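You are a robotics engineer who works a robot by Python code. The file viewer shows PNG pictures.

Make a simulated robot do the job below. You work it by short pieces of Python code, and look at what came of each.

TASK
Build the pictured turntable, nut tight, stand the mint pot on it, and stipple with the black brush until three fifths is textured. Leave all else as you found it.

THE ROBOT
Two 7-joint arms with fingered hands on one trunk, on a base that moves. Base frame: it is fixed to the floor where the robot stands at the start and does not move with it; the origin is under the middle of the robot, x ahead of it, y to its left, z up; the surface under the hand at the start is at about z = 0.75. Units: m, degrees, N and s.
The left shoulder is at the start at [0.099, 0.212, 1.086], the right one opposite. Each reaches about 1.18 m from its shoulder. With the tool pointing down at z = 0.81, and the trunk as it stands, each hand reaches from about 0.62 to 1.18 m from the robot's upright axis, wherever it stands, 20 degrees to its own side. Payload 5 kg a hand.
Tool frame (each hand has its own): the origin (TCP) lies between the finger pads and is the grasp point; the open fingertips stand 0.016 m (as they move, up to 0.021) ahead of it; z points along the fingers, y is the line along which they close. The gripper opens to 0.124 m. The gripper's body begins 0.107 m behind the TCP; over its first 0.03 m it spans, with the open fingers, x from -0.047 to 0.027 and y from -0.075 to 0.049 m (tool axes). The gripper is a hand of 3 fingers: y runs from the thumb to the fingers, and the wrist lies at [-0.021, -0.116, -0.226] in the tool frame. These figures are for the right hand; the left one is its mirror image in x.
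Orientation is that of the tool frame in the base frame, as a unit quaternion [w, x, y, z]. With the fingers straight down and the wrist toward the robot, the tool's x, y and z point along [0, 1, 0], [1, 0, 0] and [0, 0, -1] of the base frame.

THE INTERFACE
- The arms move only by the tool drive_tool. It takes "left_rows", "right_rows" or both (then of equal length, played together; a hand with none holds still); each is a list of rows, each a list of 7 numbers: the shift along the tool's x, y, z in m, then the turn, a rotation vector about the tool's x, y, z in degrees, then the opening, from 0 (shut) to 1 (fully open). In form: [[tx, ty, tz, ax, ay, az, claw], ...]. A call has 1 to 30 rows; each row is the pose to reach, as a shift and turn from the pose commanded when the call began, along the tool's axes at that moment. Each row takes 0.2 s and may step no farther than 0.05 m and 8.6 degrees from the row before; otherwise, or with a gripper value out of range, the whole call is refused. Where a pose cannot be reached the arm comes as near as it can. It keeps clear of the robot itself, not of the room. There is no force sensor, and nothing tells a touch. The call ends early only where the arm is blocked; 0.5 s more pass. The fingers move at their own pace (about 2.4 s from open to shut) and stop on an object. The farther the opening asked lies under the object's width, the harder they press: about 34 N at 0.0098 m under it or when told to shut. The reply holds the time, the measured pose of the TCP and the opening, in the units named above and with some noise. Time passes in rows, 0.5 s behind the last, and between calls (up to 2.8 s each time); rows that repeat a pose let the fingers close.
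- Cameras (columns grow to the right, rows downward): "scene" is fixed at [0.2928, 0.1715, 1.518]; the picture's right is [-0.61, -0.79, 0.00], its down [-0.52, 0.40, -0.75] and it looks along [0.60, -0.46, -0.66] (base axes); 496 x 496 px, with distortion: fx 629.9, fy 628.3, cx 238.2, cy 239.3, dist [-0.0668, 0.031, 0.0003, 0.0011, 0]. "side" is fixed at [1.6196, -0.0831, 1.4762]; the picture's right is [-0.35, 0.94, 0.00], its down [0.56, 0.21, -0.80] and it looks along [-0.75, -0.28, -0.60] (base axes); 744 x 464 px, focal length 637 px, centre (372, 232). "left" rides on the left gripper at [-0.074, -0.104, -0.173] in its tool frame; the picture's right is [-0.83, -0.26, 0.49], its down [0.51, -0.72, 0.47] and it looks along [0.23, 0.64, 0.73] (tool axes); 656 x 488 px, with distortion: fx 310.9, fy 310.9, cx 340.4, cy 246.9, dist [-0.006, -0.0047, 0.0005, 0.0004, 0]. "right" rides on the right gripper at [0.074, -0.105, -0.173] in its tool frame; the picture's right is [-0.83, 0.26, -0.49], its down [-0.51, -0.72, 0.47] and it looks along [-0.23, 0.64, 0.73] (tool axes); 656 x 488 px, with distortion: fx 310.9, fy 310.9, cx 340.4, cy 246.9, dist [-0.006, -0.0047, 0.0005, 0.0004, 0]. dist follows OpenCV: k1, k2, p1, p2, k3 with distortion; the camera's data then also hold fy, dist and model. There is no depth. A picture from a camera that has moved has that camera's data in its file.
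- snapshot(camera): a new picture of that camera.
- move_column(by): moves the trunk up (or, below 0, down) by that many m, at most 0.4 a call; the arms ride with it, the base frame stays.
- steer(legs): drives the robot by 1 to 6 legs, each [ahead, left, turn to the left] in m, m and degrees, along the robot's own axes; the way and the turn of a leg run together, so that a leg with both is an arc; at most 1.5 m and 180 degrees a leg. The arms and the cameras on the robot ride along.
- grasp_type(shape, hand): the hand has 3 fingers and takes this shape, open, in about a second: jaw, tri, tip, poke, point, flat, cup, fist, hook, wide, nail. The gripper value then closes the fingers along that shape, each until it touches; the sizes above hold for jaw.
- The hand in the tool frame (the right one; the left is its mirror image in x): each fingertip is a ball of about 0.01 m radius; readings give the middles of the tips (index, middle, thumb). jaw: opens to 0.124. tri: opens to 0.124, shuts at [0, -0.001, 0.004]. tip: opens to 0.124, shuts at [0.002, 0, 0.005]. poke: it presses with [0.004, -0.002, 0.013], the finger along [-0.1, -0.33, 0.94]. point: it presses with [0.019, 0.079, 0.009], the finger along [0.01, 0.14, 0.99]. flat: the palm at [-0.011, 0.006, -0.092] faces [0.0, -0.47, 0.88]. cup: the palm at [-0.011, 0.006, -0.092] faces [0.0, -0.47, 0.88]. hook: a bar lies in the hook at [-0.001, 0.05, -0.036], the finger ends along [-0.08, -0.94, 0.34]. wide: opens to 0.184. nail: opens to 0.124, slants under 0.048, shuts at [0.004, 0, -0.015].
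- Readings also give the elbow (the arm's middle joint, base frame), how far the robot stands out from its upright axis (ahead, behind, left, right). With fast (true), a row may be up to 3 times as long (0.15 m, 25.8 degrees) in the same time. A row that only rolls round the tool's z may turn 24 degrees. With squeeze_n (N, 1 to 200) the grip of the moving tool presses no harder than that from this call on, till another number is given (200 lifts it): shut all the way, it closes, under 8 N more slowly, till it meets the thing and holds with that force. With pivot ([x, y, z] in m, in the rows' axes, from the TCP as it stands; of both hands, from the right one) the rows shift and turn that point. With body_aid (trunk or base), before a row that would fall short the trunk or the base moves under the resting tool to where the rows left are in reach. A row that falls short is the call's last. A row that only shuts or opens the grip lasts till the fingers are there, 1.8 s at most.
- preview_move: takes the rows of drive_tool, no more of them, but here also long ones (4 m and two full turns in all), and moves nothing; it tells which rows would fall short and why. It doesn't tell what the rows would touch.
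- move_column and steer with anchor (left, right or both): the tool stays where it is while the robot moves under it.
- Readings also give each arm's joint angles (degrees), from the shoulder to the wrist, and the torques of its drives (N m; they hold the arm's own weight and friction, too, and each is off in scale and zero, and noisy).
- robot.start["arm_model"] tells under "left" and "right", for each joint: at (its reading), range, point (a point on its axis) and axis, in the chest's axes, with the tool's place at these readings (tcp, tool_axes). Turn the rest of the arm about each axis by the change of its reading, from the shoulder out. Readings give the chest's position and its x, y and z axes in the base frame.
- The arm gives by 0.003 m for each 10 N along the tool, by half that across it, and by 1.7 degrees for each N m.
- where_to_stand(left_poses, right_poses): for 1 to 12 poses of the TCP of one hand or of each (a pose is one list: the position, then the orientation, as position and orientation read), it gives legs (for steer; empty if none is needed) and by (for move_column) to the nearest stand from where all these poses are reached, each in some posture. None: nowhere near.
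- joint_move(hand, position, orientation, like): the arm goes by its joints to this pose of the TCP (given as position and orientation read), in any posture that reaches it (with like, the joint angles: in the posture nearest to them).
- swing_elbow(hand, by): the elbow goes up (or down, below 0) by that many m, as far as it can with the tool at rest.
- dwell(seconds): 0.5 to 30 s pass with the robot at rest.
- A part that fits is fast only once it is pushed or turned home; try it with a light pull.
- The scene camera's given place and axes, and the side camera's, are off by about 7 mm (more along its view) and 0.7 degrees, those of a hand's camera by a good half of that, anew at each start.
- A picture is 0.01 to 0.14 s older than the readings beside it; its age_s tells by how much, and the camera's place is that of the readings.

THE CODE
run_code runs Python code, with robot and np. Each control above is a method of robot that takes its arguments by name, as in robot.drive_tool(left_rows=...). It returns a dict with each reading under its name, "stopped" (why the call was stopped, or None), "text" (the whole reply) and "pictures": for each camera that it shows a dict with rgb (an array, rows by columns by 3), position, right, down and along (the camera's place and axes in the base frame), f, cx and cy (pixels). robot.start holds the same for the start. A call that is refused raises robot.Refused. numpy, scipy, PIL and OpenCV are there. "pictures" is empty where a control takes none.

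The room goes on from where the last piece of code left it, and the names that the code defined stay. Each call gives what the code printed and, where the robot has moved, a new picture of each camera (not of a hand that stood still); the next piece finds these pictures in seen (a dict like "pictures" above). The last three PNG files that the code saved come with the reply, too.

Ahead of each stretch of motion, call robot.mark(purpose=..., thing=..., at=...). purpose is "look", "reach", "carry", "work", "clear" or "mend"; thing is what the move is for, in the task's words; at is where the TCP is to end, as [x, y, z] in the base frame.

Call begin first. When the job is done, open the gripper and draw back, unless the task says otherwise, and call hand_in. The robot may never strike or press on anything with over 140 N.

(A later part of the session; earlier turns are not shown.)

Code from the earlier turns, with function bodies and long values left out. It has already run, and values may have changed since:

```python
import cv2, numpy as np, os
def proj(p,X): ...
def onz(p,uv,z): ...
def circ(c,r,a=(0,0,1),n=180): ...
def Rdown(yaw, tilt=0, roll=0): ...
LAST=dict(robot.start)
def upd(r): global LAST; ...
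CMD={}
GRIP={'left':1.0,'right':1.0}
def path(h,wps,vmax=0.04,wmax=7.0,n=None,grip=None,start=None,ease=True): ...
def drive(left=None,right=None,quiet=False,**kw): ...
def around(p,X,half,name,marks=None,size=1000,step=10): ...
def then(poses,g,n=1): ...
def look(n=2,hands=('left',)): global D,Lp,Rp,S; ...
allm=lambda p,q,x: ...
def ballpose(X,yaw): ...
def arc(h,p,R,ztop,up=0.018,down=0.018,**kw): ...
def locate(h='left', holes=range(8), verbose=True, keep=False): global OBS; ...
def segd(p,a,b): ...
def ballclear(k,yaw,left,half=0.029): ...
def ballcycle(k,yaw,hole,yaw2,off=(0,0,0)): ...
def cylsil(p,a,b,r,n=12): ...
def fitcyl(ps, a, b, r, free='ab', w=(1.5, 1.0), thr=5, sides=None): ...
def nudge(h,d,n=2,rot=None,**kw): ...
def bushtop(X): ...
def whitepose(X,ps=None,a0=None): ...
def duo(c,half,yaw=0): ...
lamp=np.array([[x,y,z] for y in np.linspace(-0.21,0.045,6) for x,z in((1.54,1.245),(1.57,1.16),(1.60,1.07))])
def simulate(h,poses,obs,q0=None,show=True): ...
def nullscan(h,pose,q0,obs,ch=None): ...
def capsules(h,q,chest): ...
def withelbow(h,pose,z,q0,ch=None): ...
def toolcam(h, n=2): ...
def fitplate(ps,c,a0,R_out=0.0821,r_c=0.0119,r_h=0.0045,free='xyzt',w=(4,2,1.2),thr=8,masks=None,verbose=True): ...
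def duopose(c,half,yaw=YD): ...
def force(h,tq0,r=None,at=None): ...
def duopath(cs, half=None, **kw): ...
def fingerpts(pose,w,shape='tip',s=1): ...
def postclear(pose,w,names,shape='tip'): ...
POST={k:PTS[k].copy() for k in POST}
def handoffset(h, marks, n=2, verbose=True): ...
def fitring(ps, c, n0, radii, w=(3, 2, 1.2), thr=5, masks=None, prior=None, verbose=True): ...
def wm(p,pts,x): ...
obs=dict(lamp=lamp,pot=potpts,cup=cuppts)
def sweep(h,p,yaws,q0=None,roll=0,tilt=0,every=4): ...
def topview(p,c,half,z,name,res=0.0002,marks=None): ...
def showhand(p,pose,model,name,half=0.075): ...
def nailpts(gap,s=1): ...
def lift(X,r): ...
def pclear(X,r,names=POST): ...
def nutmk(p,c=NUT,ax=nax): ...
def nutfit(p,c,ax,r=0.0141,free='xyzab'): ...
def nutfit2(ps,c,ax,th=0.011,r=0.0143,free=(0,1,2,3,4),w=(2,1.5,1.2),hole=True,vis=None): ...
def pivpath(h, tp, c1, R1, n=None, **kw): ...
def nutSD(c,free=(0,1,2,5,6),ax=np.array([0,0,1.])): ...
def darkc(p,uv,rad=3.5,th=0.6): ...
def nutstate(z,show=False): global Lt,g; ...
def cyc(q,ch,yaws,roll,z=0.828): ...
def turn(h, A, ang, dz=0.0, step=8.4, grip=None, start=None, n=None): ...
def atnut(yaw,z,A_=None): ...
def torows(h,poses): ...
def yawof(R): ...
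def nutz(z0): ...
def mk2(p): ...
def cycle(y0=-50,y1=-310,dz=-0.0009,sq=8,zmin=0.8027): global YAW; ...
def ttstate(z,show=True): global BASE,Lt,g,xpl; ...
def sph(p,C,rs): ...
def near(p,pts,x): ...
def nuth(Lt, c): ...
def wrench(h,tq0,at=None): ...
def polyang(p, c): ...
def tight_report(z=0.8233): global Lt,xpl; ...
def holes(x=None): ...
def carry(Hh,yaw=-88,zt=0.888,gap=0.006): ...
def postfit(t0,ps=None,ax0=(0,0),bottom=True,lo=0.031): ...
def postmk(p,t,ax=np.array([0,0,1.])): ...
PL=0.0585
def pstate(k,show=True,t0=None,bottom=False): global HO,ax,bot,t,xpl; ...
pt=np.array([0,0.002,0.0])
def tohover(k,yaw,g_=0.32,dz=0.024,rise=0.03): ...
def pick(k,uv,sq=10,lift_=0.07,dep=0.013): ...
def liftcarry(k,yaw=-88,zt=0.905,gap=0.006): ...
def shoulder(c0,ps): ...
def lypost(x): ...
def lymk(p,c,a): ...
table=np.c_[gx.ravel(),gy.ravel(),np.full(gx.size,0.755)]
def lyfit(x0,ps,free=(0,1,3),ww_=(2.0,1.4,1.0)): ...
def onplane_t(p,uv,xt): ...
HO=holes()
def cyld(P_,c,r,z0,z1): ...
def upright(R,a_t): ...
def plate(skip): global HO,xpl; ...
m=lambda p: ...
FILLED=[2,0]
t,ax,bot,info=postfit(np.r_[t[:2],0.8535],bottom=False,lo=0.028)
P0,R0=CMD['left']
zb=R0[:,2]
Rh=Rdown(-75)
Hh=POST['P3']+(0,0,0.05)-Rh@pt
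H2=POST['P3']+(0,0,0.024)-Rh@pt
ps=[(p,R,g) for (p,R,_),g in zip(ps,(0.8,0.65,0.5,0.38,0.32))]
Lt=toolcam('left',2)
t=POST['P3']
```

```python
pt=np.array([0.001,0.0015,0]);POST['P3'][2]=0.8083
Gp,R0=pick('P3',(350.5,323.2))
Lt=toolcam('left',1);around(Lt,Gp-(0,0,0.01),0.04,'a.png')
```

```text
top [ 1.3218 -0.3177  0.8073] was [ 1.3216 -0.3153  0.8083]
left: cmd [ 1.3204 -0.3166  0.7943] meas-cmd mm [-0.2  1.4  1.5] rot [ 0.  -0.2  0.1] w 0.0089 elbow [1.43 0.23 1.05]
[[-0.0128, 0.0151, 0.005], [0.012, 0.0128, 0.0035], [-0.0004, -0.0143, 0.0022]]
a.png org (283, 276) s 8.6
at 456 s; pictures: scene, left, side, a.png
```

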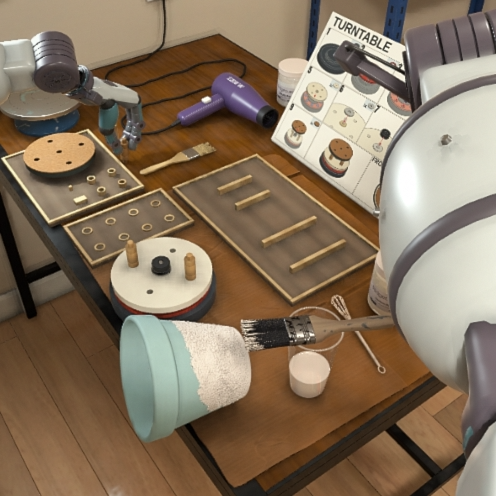

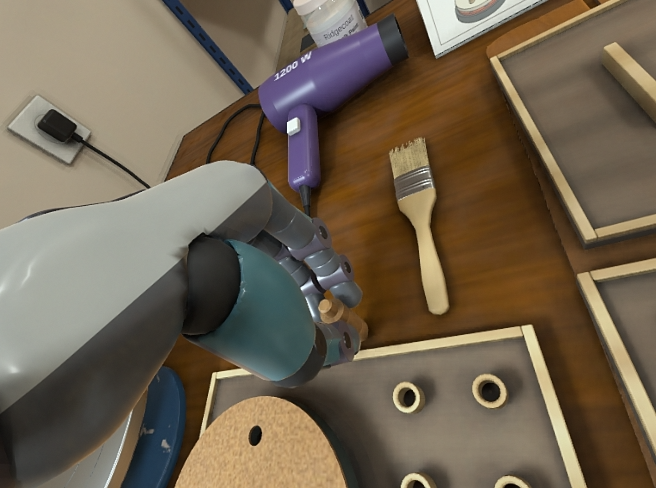

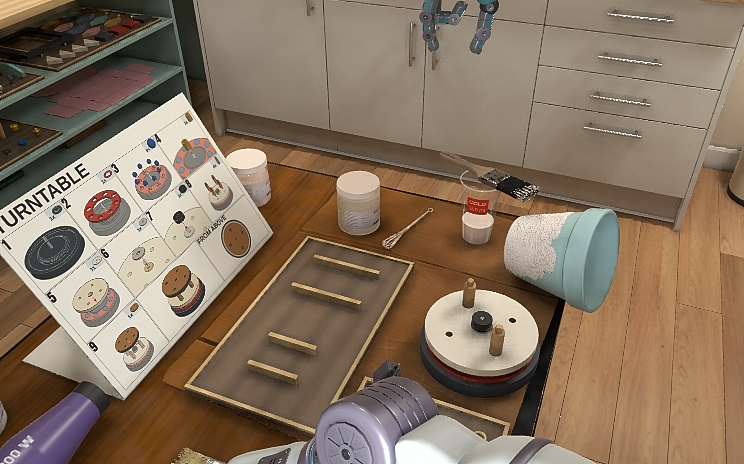

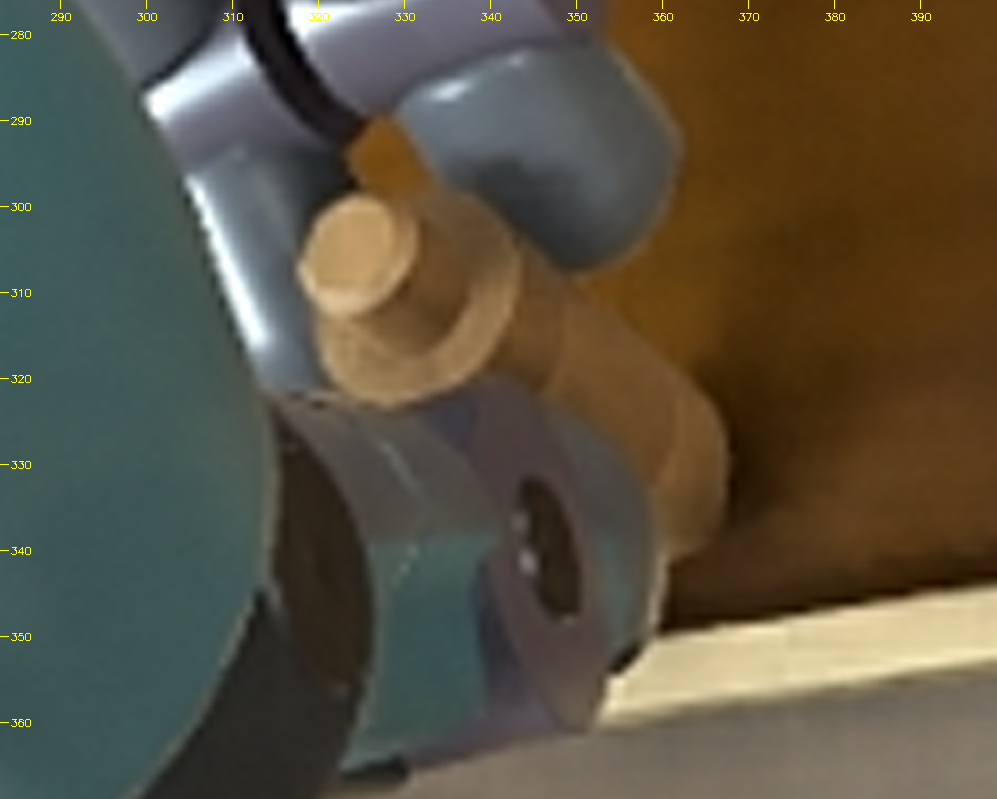

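```python
x=onz(Lt,np.array((324.5,305.5)),Gp[2]+0.013);ptop=R0.T@(x-Gp);print(ptop);ptop=np.array([ptop[0],0.002,-0.013])
def liftcarry(k,yaw=-88,zt=0.918,gap=0.009,back=0.035):
    Hh=HO[k];R=Rdown(yaw);T=Hh+(0,0,gap+PL)-R@ptop;P0,R0=CMD['left'];d=(T-P0)[:2];d/=np.linalg.norm(d)
    up=[(P0+(0,0,z),R0,0.0) for z in (0.003,0.009,0.018)]
    a=P0[:2]+0.04*d;b=T[:2]-back*d
    ps=up+path('left',[(P0+(0,0,0.045),R0),((a[0],a[1],P0[2]+0.075),None),(np.r_[(a+b)/2,zt-0.008],None),((b[0],b[1],zt),R),(T+(0,0,0.02),R),(T,R)],vmax=0.036,start=(up[-1][0],R0),grip=0.0)
    simulate('left',ps,obs)
    mn=9
    for p,R_,g in ps:
        tp=p+R_@ptop
        for j in FILLED: mn=min(mn,min(segd(tp-(0,0,s),HO[j],HO[j]+(0,0,0.045)) for s in np.linspace(0,PL,8)))
    print('axis distance to standing posts',round(mn,3))
    return ps,T
ps,T=liftcarry(1)
robot.mark(purpose="carry",thing="wooden post",at=[float(T[0]),float(T[1]),float(T[2]-0.019)])
drive(left=ps)
pstate(1,bottom=True);print(LAST['left_fingertips'])
```

```text
[-0.0017  0.0042 -0.013 ]
left q [ 54.  38. -52. 129.  16. -95.  63.] err 0.0002 elbow [1.31 0.16 0.95] xmax 1.44 {'lamp': 0.092, 'pot': 0.067, 'cup': 0.175}
axis distance to standing posts 0.029
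left: cmd [ 0.9132 -0.1332  0.8596] meas-cmd mm [-0.8  0.8 -0.1] rot [0.2 0.1 0.4] w 0.0073 elbow [1.31 0.16 0.95]
top [ 0.9101 -0.1357  0.8724] tilt [-3.5 -4. ] bot-hole mm [2.  3.7 9.1] (116, 0.18) plate [ 0.9415 -0.1754  0.805 ] 36.7
a.png org (118, 251) s 16.9
b.png org (483, 275) s 16.1
[[-0.0125, 0.0151, 0.0049], [0.0131, 0.0118, 0.0044], [-0.0004, -0.0143, 0.0022]]
at 461 s; pictures: scene, left, side, a.png, b.png
```

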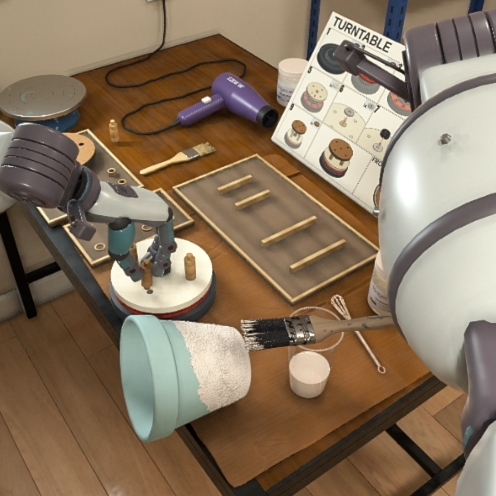

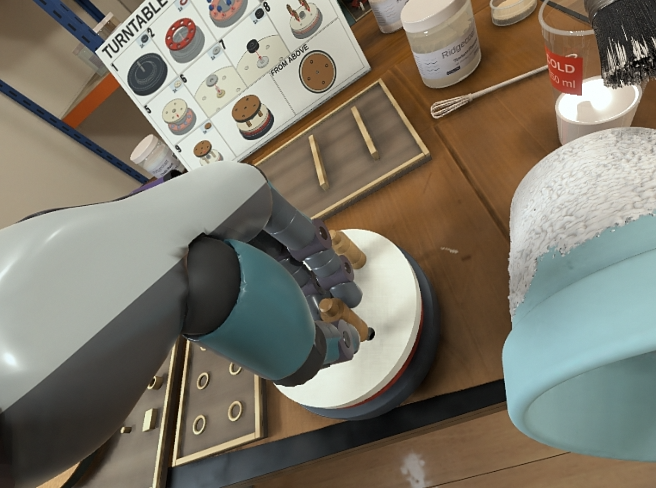

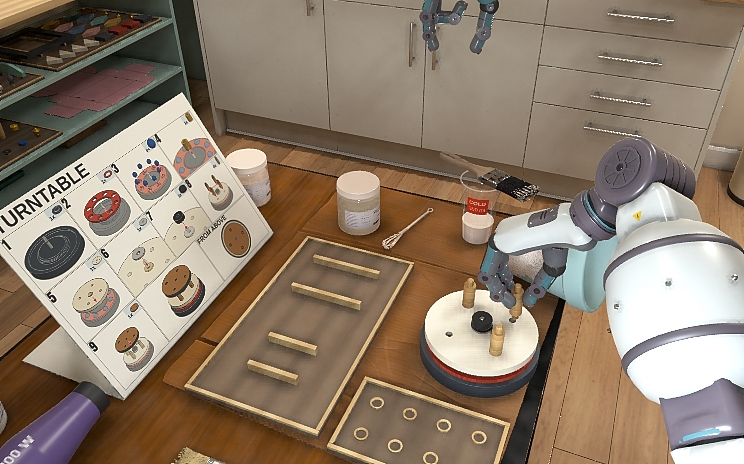

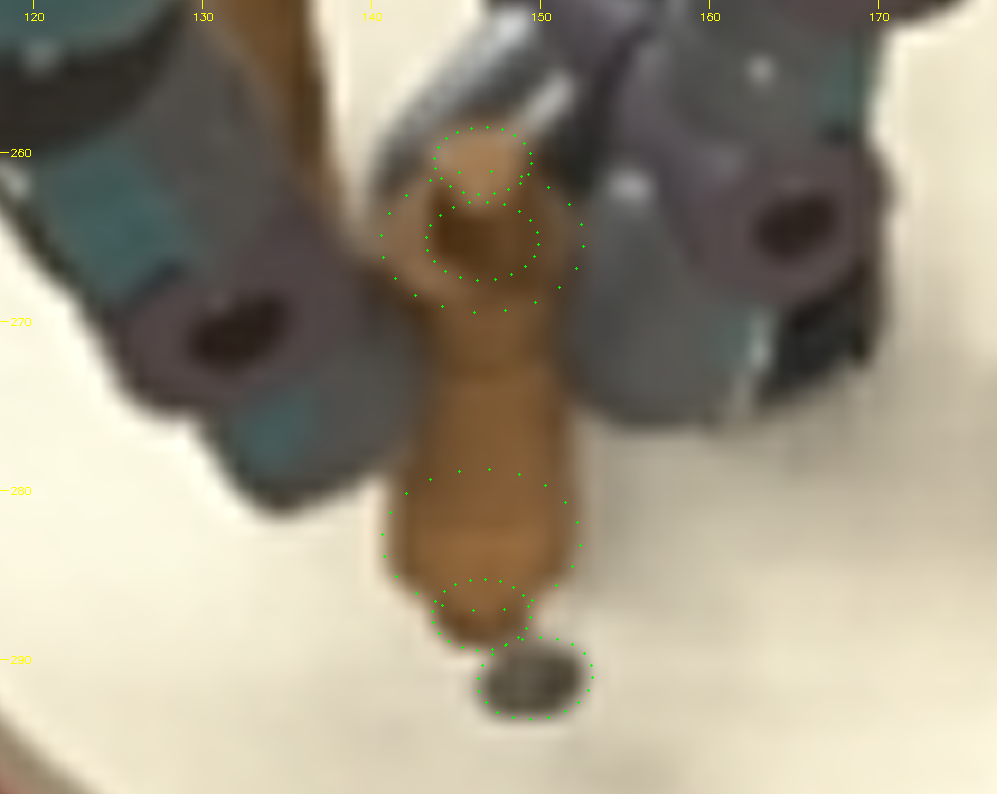

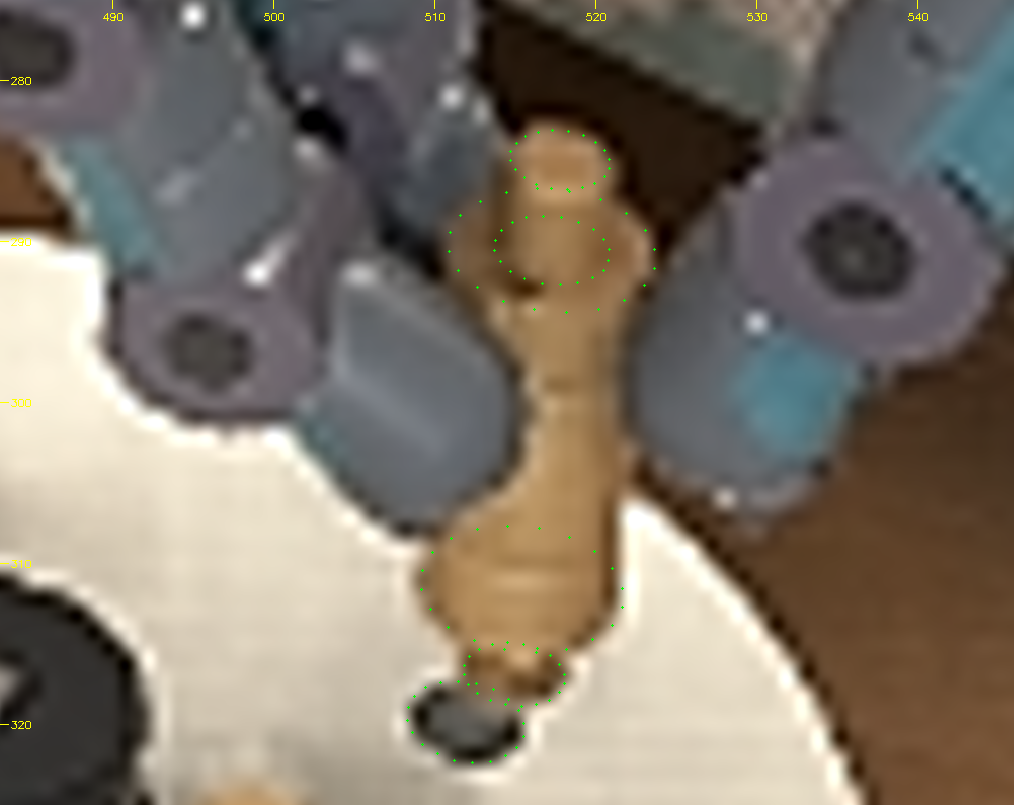

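```python
def align(k,gap=0.005,n=3):
    P0,R0=CMD['left'];bt=R0.T@(bot-P0);R1=upright(R0,R0.T@(-ax))
    drive(left=pivpath('left',bt,HO[k]+(0,0,gap),R1,n=n))
    pstate(k,bottom=True,t0=HO[k]+(0,0,gap+PL))
align(1,0.0055);tq0=np.array(LAST['left_joint torques'])
```

```text
left: cmd [ 0.914  -0.1337  0.8559] meas-cmd mm [-2.2 -0.4 -0.3] rot [0.1 0.  0.4] w 0.0075 elbow [1.33 0.18 0.95]
top [ 0.9118 -0.1352  0.8699] tilt [0.3 1.4] bot-hole mm [ 0.2 -1.2  6.3] (118, 0.18) plate [ 0.9415 -0.1754  0.8051] 37.1
a.png org (118, 251) s 17.0
b.png org (483, 277) s 16.1
at 462 s; pictures: scene, left, side, a.png, b.png
```

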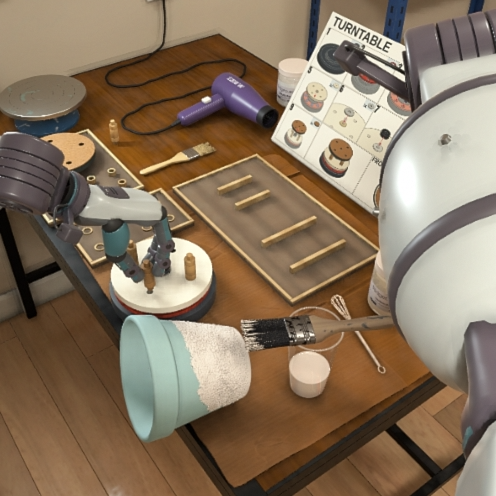

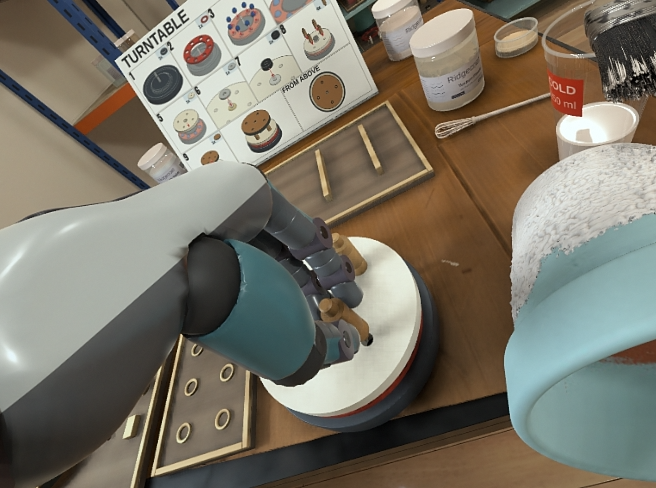

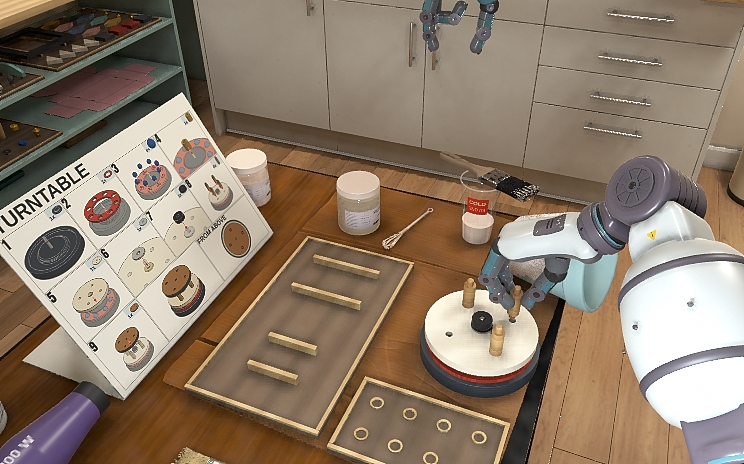

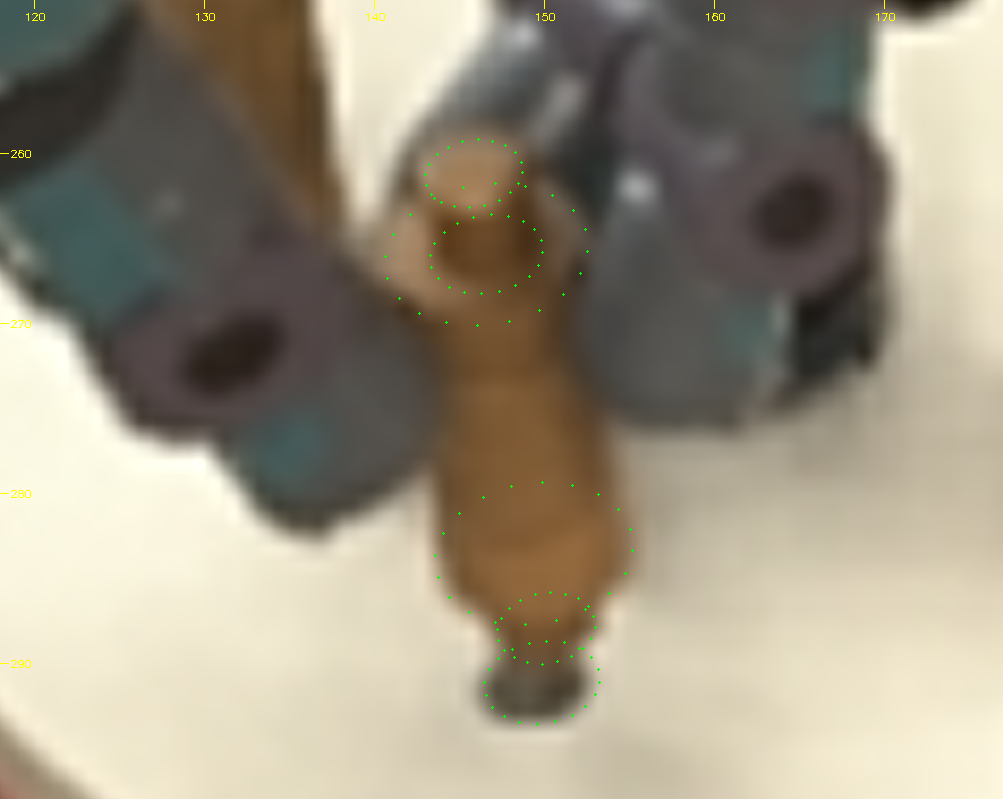

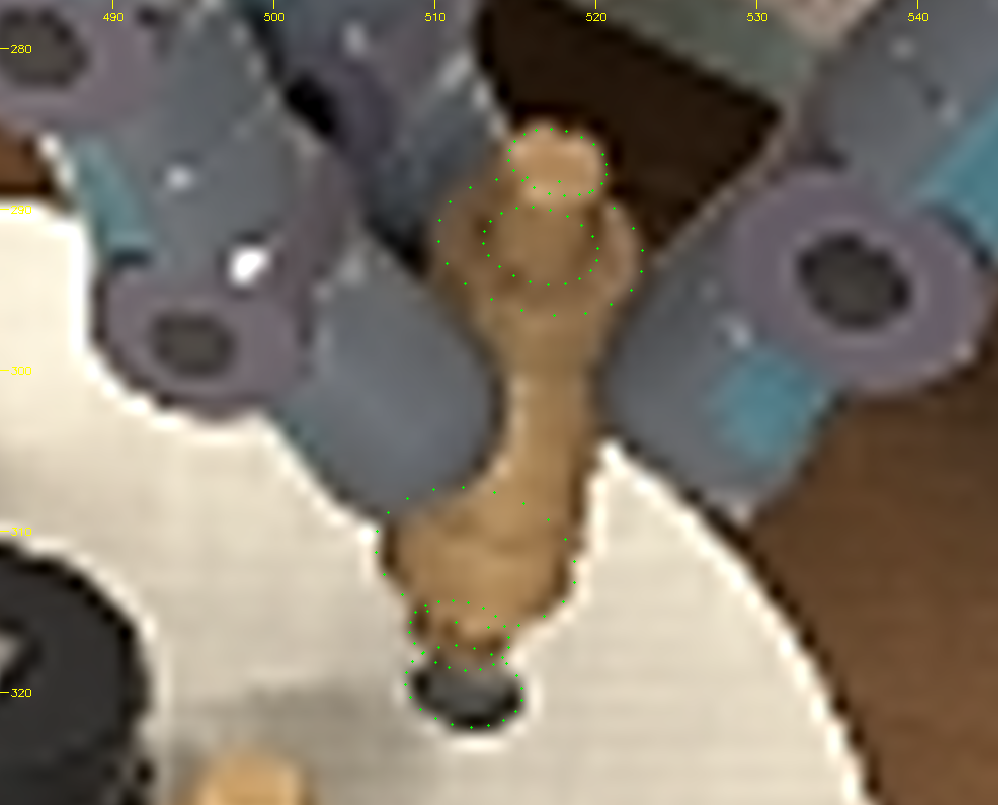

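```python
robot.mark(purpose="work",thing="wooden post",at=[0.914,-0.1326,0.838])
P0,R0=CMD['left'];o=np.array([-0.0001,0.0011,0])
drive(left=[(P0+o-(0,0,z),R0,0.0) for z in (0.002,0.0045,0.0075,0.0105)]);F=force('left',tq0);print('F',F.round(1))
pstate(1,show=False,bottom=False,t0=t+(0,0.001,-0.0105))
if F[2]>-2.5 and abs(t[2]-0.8594)<0.0015:
    drive(left=[(P0+o-(0,0,z),R0,0.0) for z in (0.0145,0.0185)]);print('F',force('left',tq0).round(1))
    pstate(1,bottom=False,t0=np.r_[t[:2],0.8535])
```

```text
left: cmd [ 0.9139 -0.1326  0.8454] meas-cmd mm [-0.8 -0.4 -0.8] rot [ 0.1 -0.1  0.3] w 0.0075 elbow [1.33 0.19 0.95]
F [-0.1 -0.3 -0.3]
top [ 0.9121 -0.1342  0.8584] tilt [0.7 1.7] bot-hole mm [ 0.1 -0.  -5. ] (127, 0.18) plate [ 0.9417 -0.1756  0.805 ] 37.6
left: cmd [ 0.9139 -0.1326  0.8374] meas-cmd mm [-2.5 -0.2  1.5] rot [-0.3  0.1  0.4] w 0.0076 elbow [1.33 0.19 0.95]
F [ 0.1  0.8 -4.4]
top [ 0.9112 -0.1351  0.8534] tilt [0.1 0.6] bot-hole mm [  0.2   0.3 -10.2] (132, 0.19) plate [ 0.9415 -0.1755  0.8051] 37.8
a.png org (119, 259) s 17.2
b.png org (482, 286) s 16.3
at 464 s; pictures: scene, left, side, a.png, b.png
```

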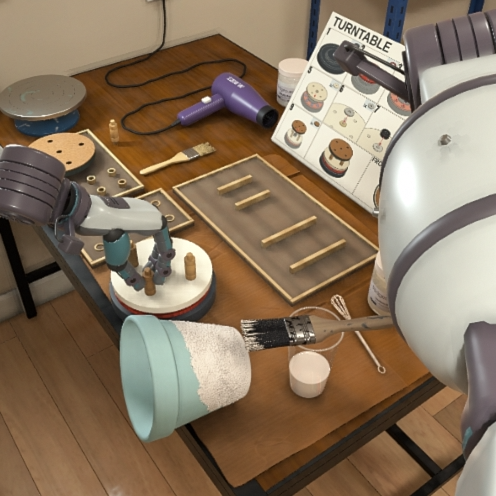

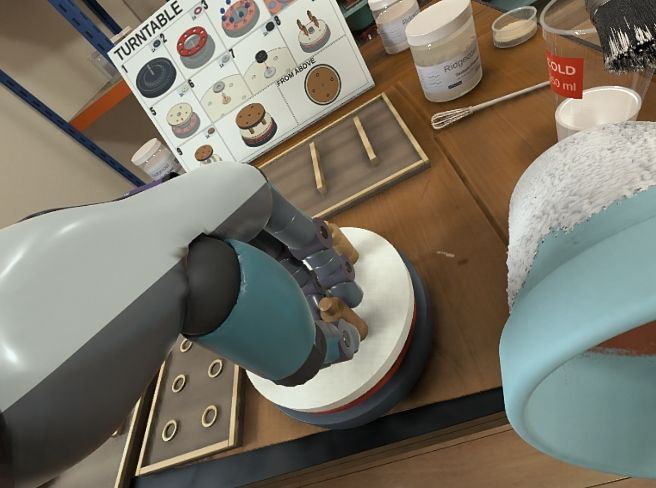

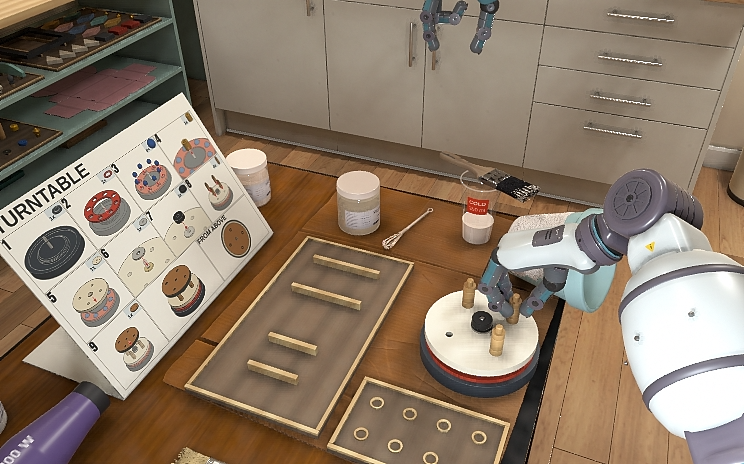

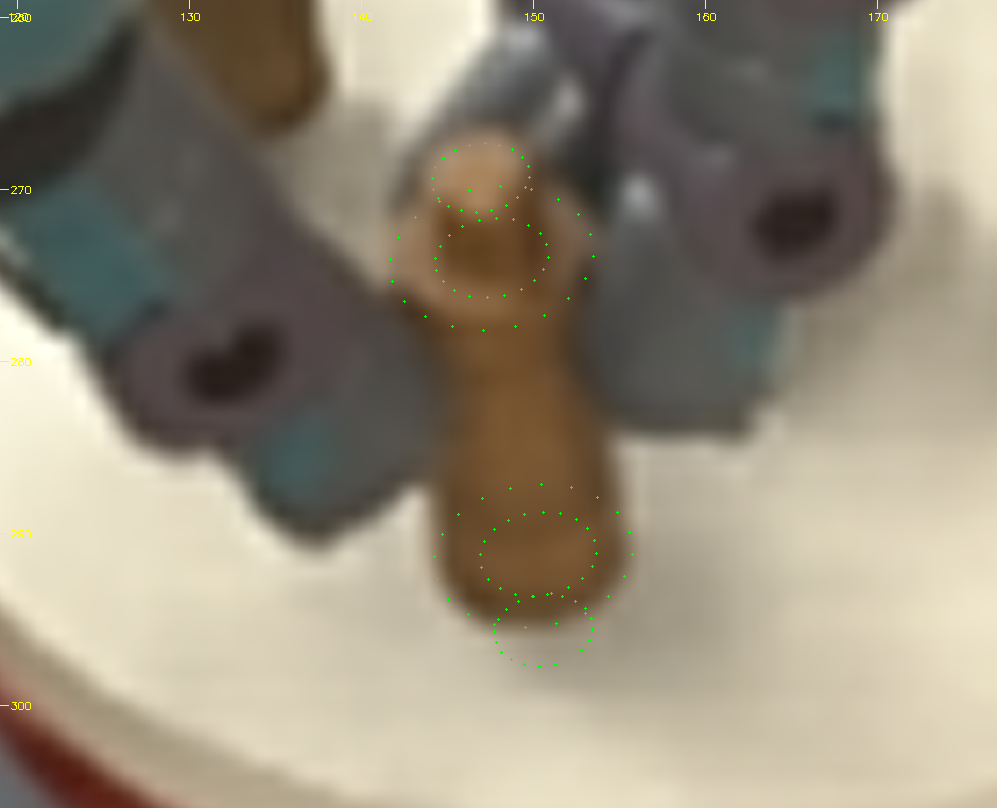

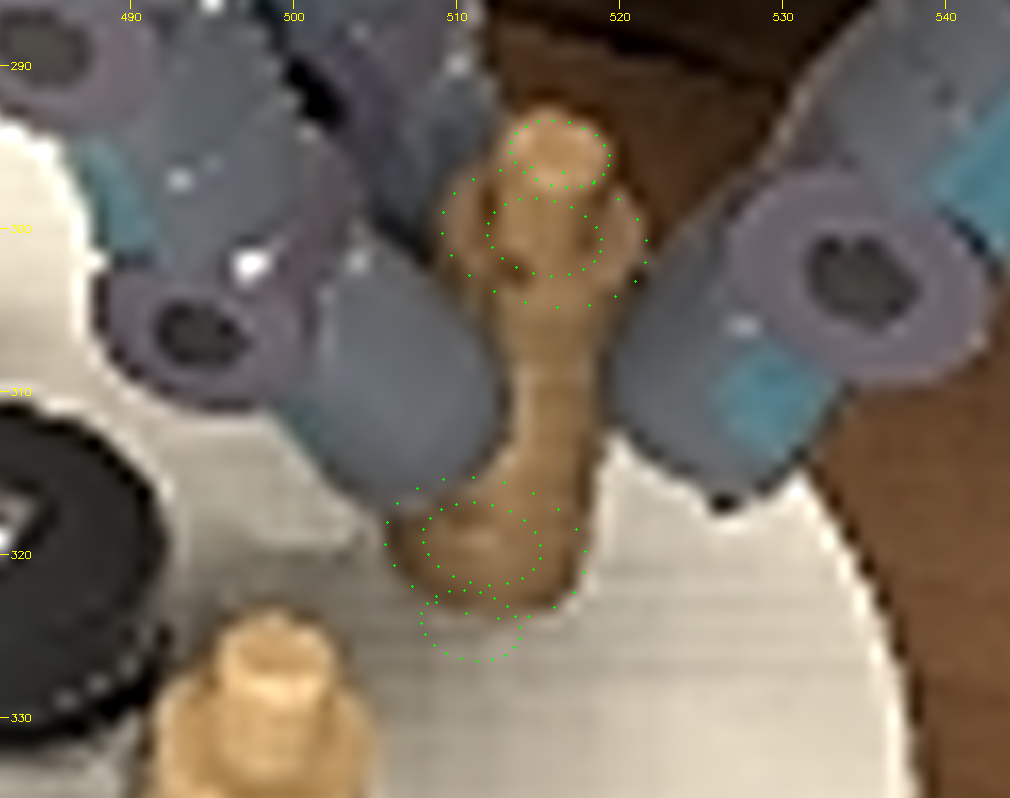

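```python
FILLED=[2,0,1]
def tohover(k,yaw,g_=0.32,dz=0.024,zt=0.888,ymid=None):
    R=Rdown(yaw);Hh=POST[k]+(0,0,dz)-R@pt;P0,R0=CMD['left']
    a=P0+0.22*(Hh-P0);b=P0+0.82*(Hh-P0);P1_=P0+(0,0,0.002)
    ps=[(P1_,R0,0.0),(P1_,R0,0.2)]+path('left',[((P0[0],P0[1],zt-0.006),R0),((a[0],a[1],zt+0.004),R if ymid is None else Rdown(ymid)),((b[0],b[1],Hh[2]+0.022),R),(Hh,R)],vmax=0.036,start=(P1_,R0),grip=g_)
    ps=[(p,R_,min(g,0.2) if i<5 else g) for i,(p,R_,g) in enumerate(ps)]
    simulate('left',ps,dict(lamp=lamp));return ps
for yaw in (-75,-65,-55,-45):
    ps=tohover('P4',yaw,ymid=-80)
print(len(ps))
for p,R,g in ps[:9]: print(p.round(3),g)
```

```text
left q [ 55.  60. -35.  85.  46. -57.  33.] err 0.0001 elbow [1.45 0.22 1.08] xmax 1.45 {'lamp': 0.06}
left q [ 55.  59. -33.  87.  38. -62.  45.] err 0.0001 elbow [1.44 0.22 1.07] xmax 1.44 {'lamp': 0.071}
left q [ 55.  56. -33.  87.  32. -69.  55.] err 0.0001 elbow [1.43 0.21 1.06] xmax 1.43 {'lamp': 0.084}
left q [ 56.  54. -32.  87.  27. -76.  64.] err 0.0001 elbow [1.42 0.2  1.05] xmax 1.42 {'lamp': 0.098}
20
[ 0.914 -0.133  0.839] 0.0
[ 0.914 -0.133  0.839] 0.2
[ 0.914 -0.133  0.854] 0.2
[ 0.917 -0.134  0.884] 0.2
[ 0.948 -0.147  0.889] 0.2
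[ 0.98  -0.16   0.891] 0.32
[ 1.012 -0.173  0.892] 0.32
[ 1.043 -0.186  0.892] 0.32
[ 1.075 -0.2    0.89 ] 0.32
at 464 s; pictures: none, as the robot has not moved
```

```python
ps=tohover('P4',-55,ymid=-80)
robot.mark(purpose="clear",thing="wooden post",at=[0.914,-0.133,0.884])
drive(left=ps[:2],quiet=True)
robot.mark(purpose="reach",thing="wooden post",at=[1.396,-0.332,0.795])
drive(left=ps[2:])
Lt=toolcam('left',2);t=POST['P4'];around(Lt,t-(0,0,0.015),0.04,'a.png',proj(Lt,circ(t,0.0043,n=16)));print(LAST['left_fingertips'],LAST['left_joint angles'])
```

```text
left q [ 55.  56. -33.  87.  32. -69.  55.] err 0.0001 elbow [1.43 0.21 1.06] xmax 1.43 {'lamp': 0.084}
left: cmd [ 1.3956 -0.3323  0.8327] meas-cmd mm [2.6 0.3 0.9] rot [ 0.2 -0.2  0.3] w 0.0393 elbow [1.43 0.21 1.06]
a.png org (306, 291) s 9.5
[[-0.0121, 0.0295, 0.005], [0.0126, 0.0296, 0.004], [0.0013, -0.0298, 0.0027]] [54.7, 56.5, -32.5, 87.3, 32.0, -69.3, 55.1]
at 469 s; pictures: scene, left, side, a.png
```

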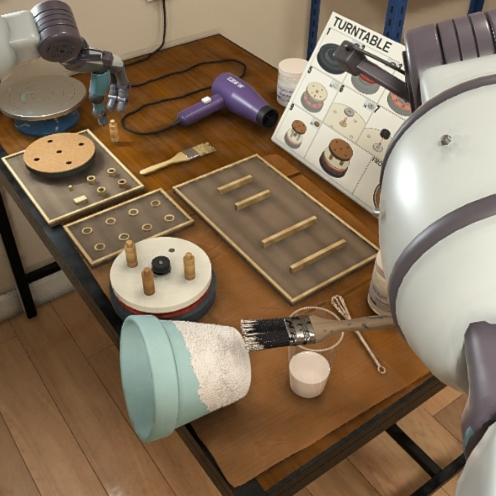

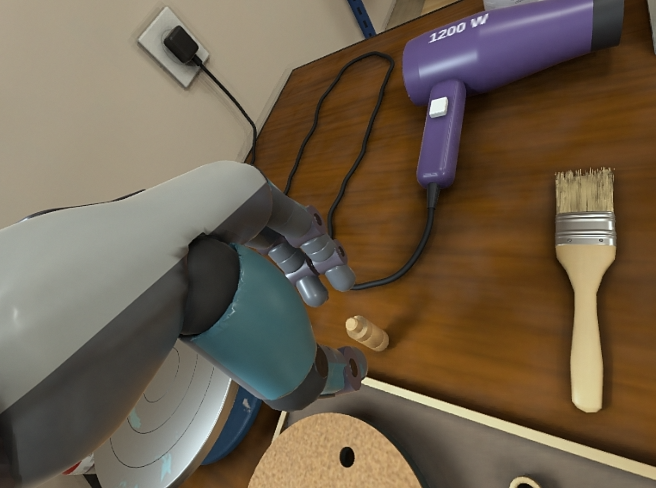

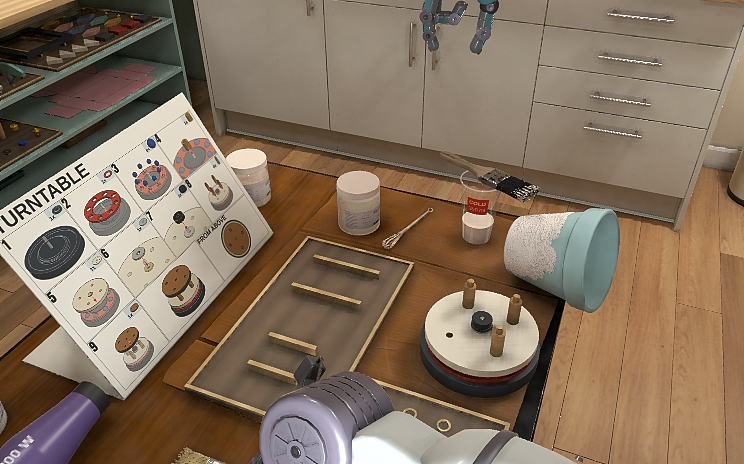

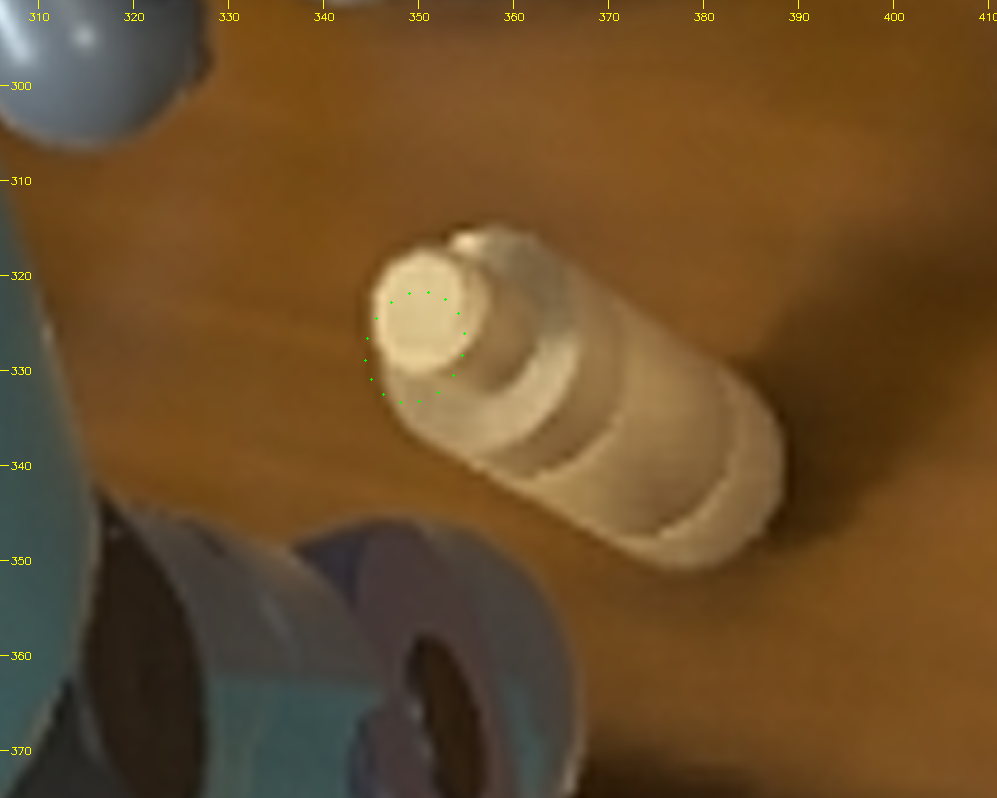

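```python
pt=np.array([0.0,0.003,0]);POST['P4'][2]=0.8084
Gp,R0=pick('P4',(351.0,323.7))
Lt=toolcam('left',1);around(Lt,Gp-(0,0,0.01),0.04,'a.png')
```

```text
top [ 1.3976 -0.336   0.8075] was [ 1.3973 -0.3329  0.8084]
left: cmd [ 1.3959 -0.3336  0.7945] meas-cmd mm [-1.8  1.   0.1] rot [ 0.1 -0.4  0.3] w 0.0093 elbow [1.42 0.21 1.05]
[[-0.012, 0.0082, 0.0033], [0.0117, 0.0162, 0.0051], [-0.0003, -0.0157, 0.0034]]
a.png org (283, 276) s 8.6
at 473 s; pictures: scene, left, side, a.png
```

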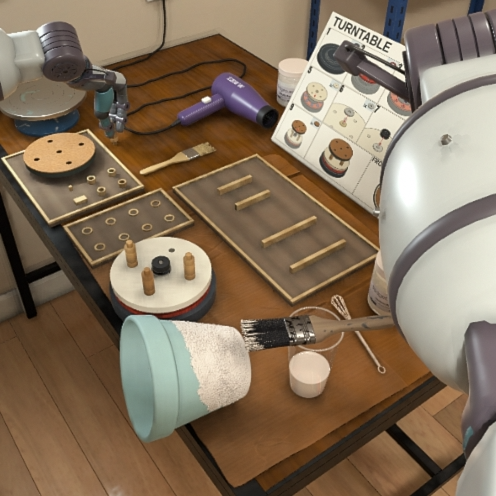

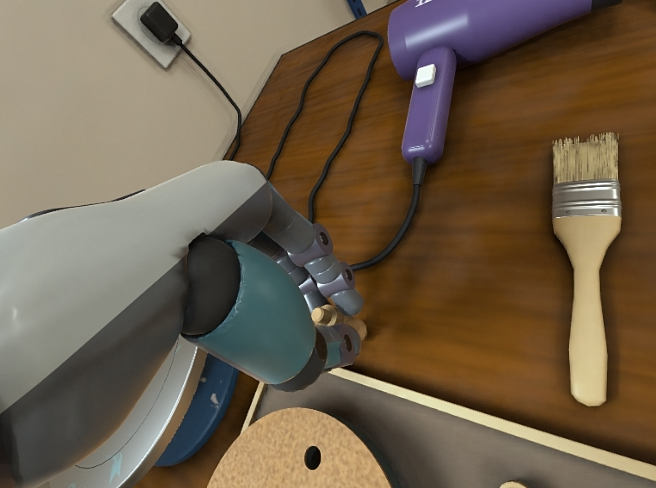

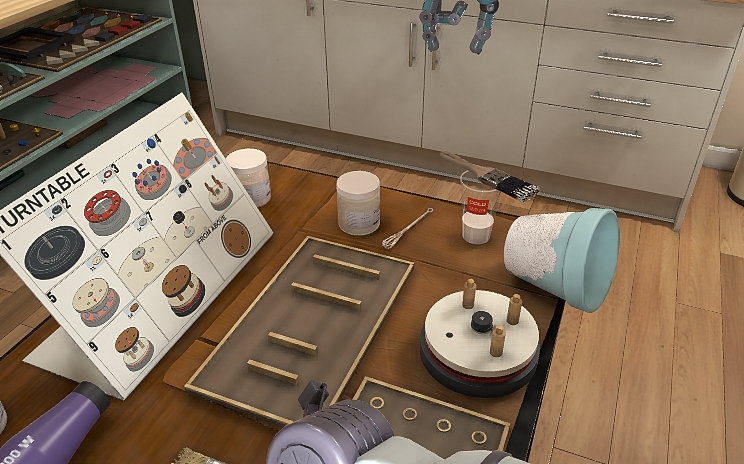

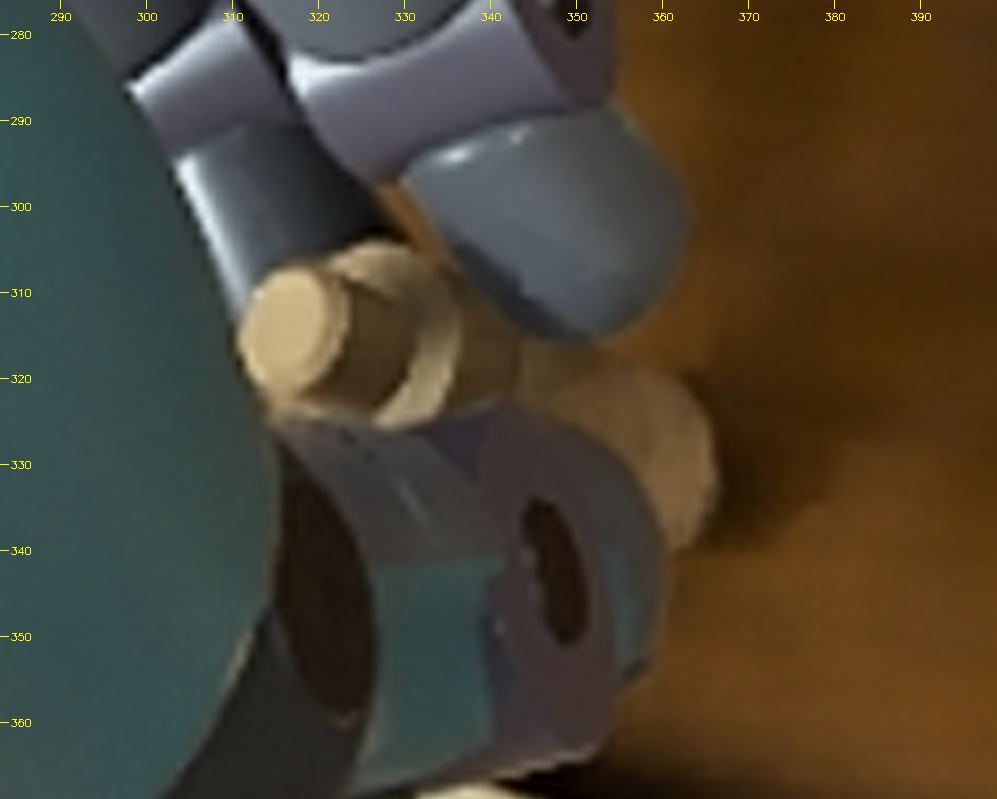

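```python
x=onz(Lt,np.array((317,314.5)),Gp[2]+0.0135);ptop=R0.T@(x-Gp);print(ptop);ptop=np.array([0.002,0.002,-0.0135])
look(2,());plate([])
ps,T=liftcarry(3,zt=0.89)
robot.mark(purpose="carry",thing="wooden post",at=[float(T[0]),float(T[1]),float(T[2]-0.019)])
drive(left=ps)
pstate(3,bottom=True);print(LAST['left_fingertips'])
```

```text
[ 0.0048  0.0008 -0.0135]
plate [ 0.9427 -0.1746  0.8051] 37.1
left q [ 57.  42. -49. 120.  23. -86.  57.] err 0.0002 elbow [1.34 0.15 0.98] xmax 1.44 {'lamp': 0.082, 'pot': 0.152, 'cup': 0.215}
axis distance to standing posts 0.071
left: cmd [ 0.9708 -0.2125  0.8591] meas-cmd mm [-3.   0.9 -1.7] rot [ 0.1 -0.1  0.3] w 0.0082 elbow [1.33 0.16 0.98]
top [ 0.974  -0.2124  0.8709] tilt [2.1 0.6] bot-hole mm [-0.9  1.4  7.4] (115, 0.14) plate [ 0.9426 -0.1745  0.805 ] 37.1
a.png org (140, 211) s 18.2
b.png org (420, 291) s 15.7
[[-0.0122, 0.0069, 0.0044], [0.0128, 0.0147, 0.0044], [0.0008, -0.0157, 0.0031]]
at 477 s; pictures: scene, left, side, a.png, b.png
```

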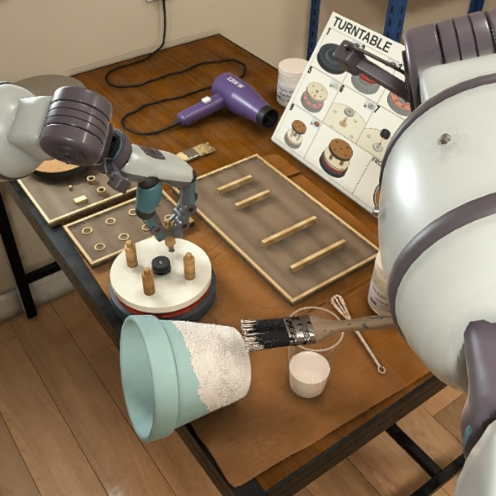

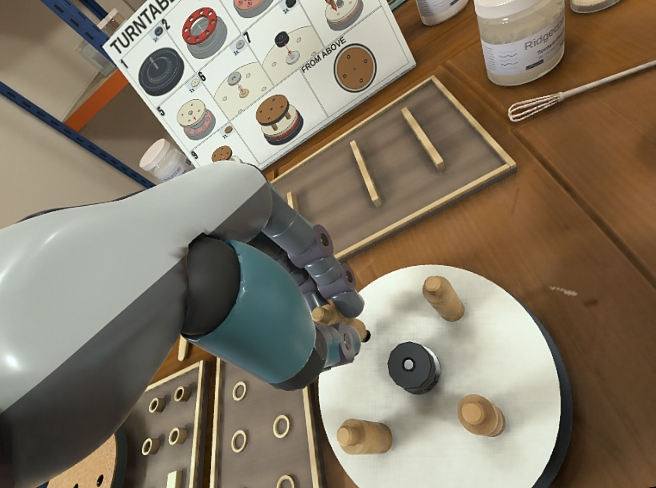

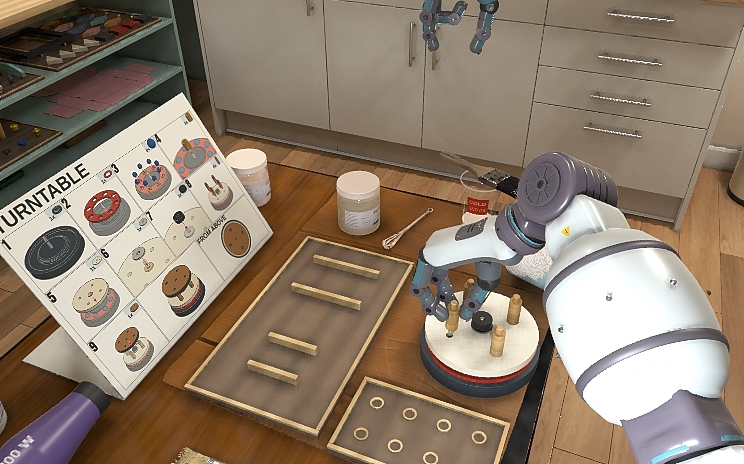

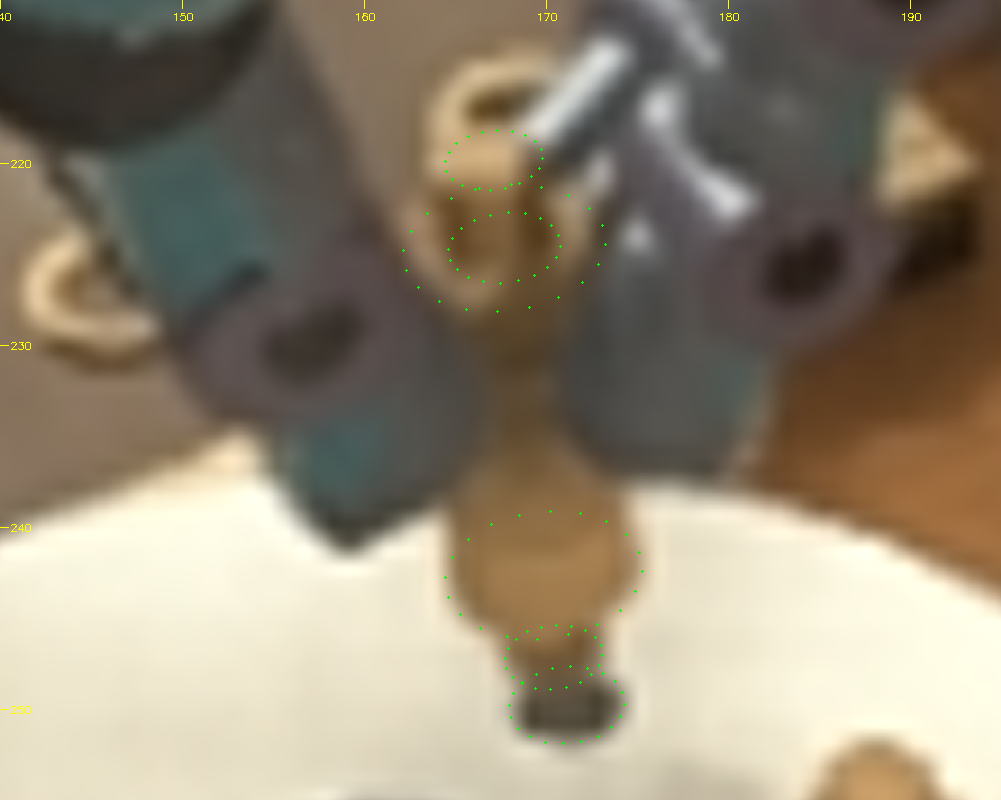

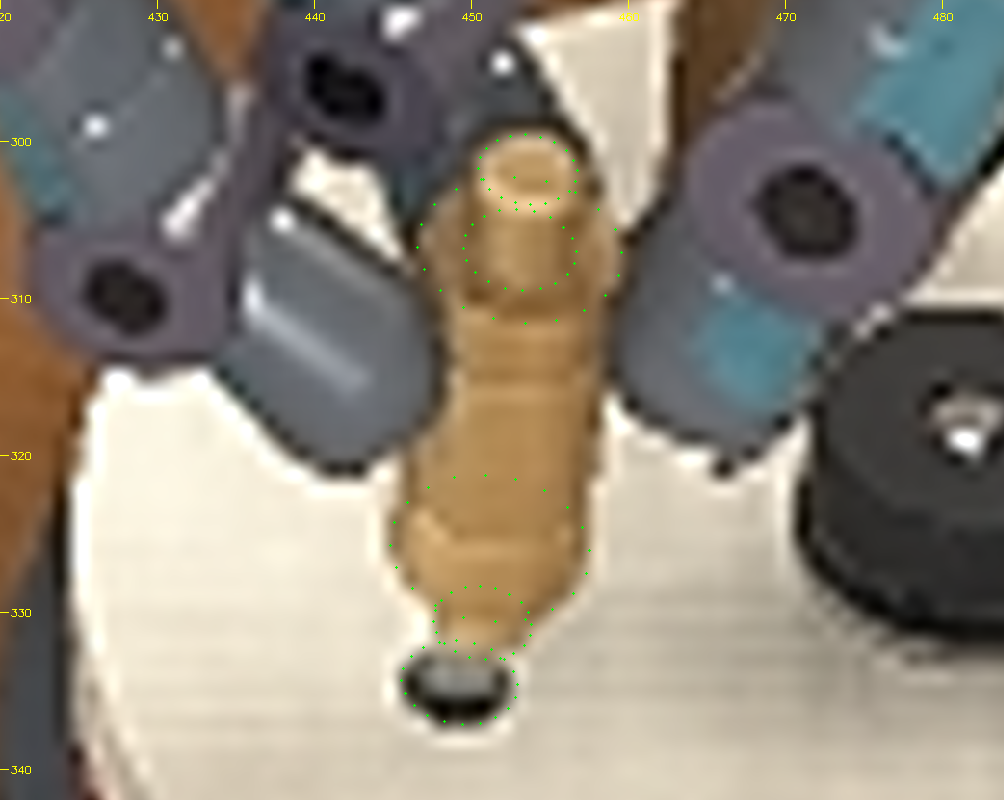

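```python
align(3,0.0045,n=2);tq0=np.array(LAST['left_joint torques'])
```

```text
left: cmd [ 0.97   -0.2144  0.8561] meas-cmd mm [-1.6  0.3 -1.2] rot [-0.1  0.1  0.4] w 0.0071 elbow [1.33 0.15 0.98]
top [ 0.9716 -0.2134  0.8685] tilt [-2.4  2.2] bot-hole mm [ 1.2 -1.3  5.1] (104, 0.22) plate [ 0.9427 -0.1745  0.805 ] 37.1
a.png org (142, 213) s 18.3
b.png org (419, 291) s 15.7
at 478 s; pictures: scene, side, a.png, b.png
```

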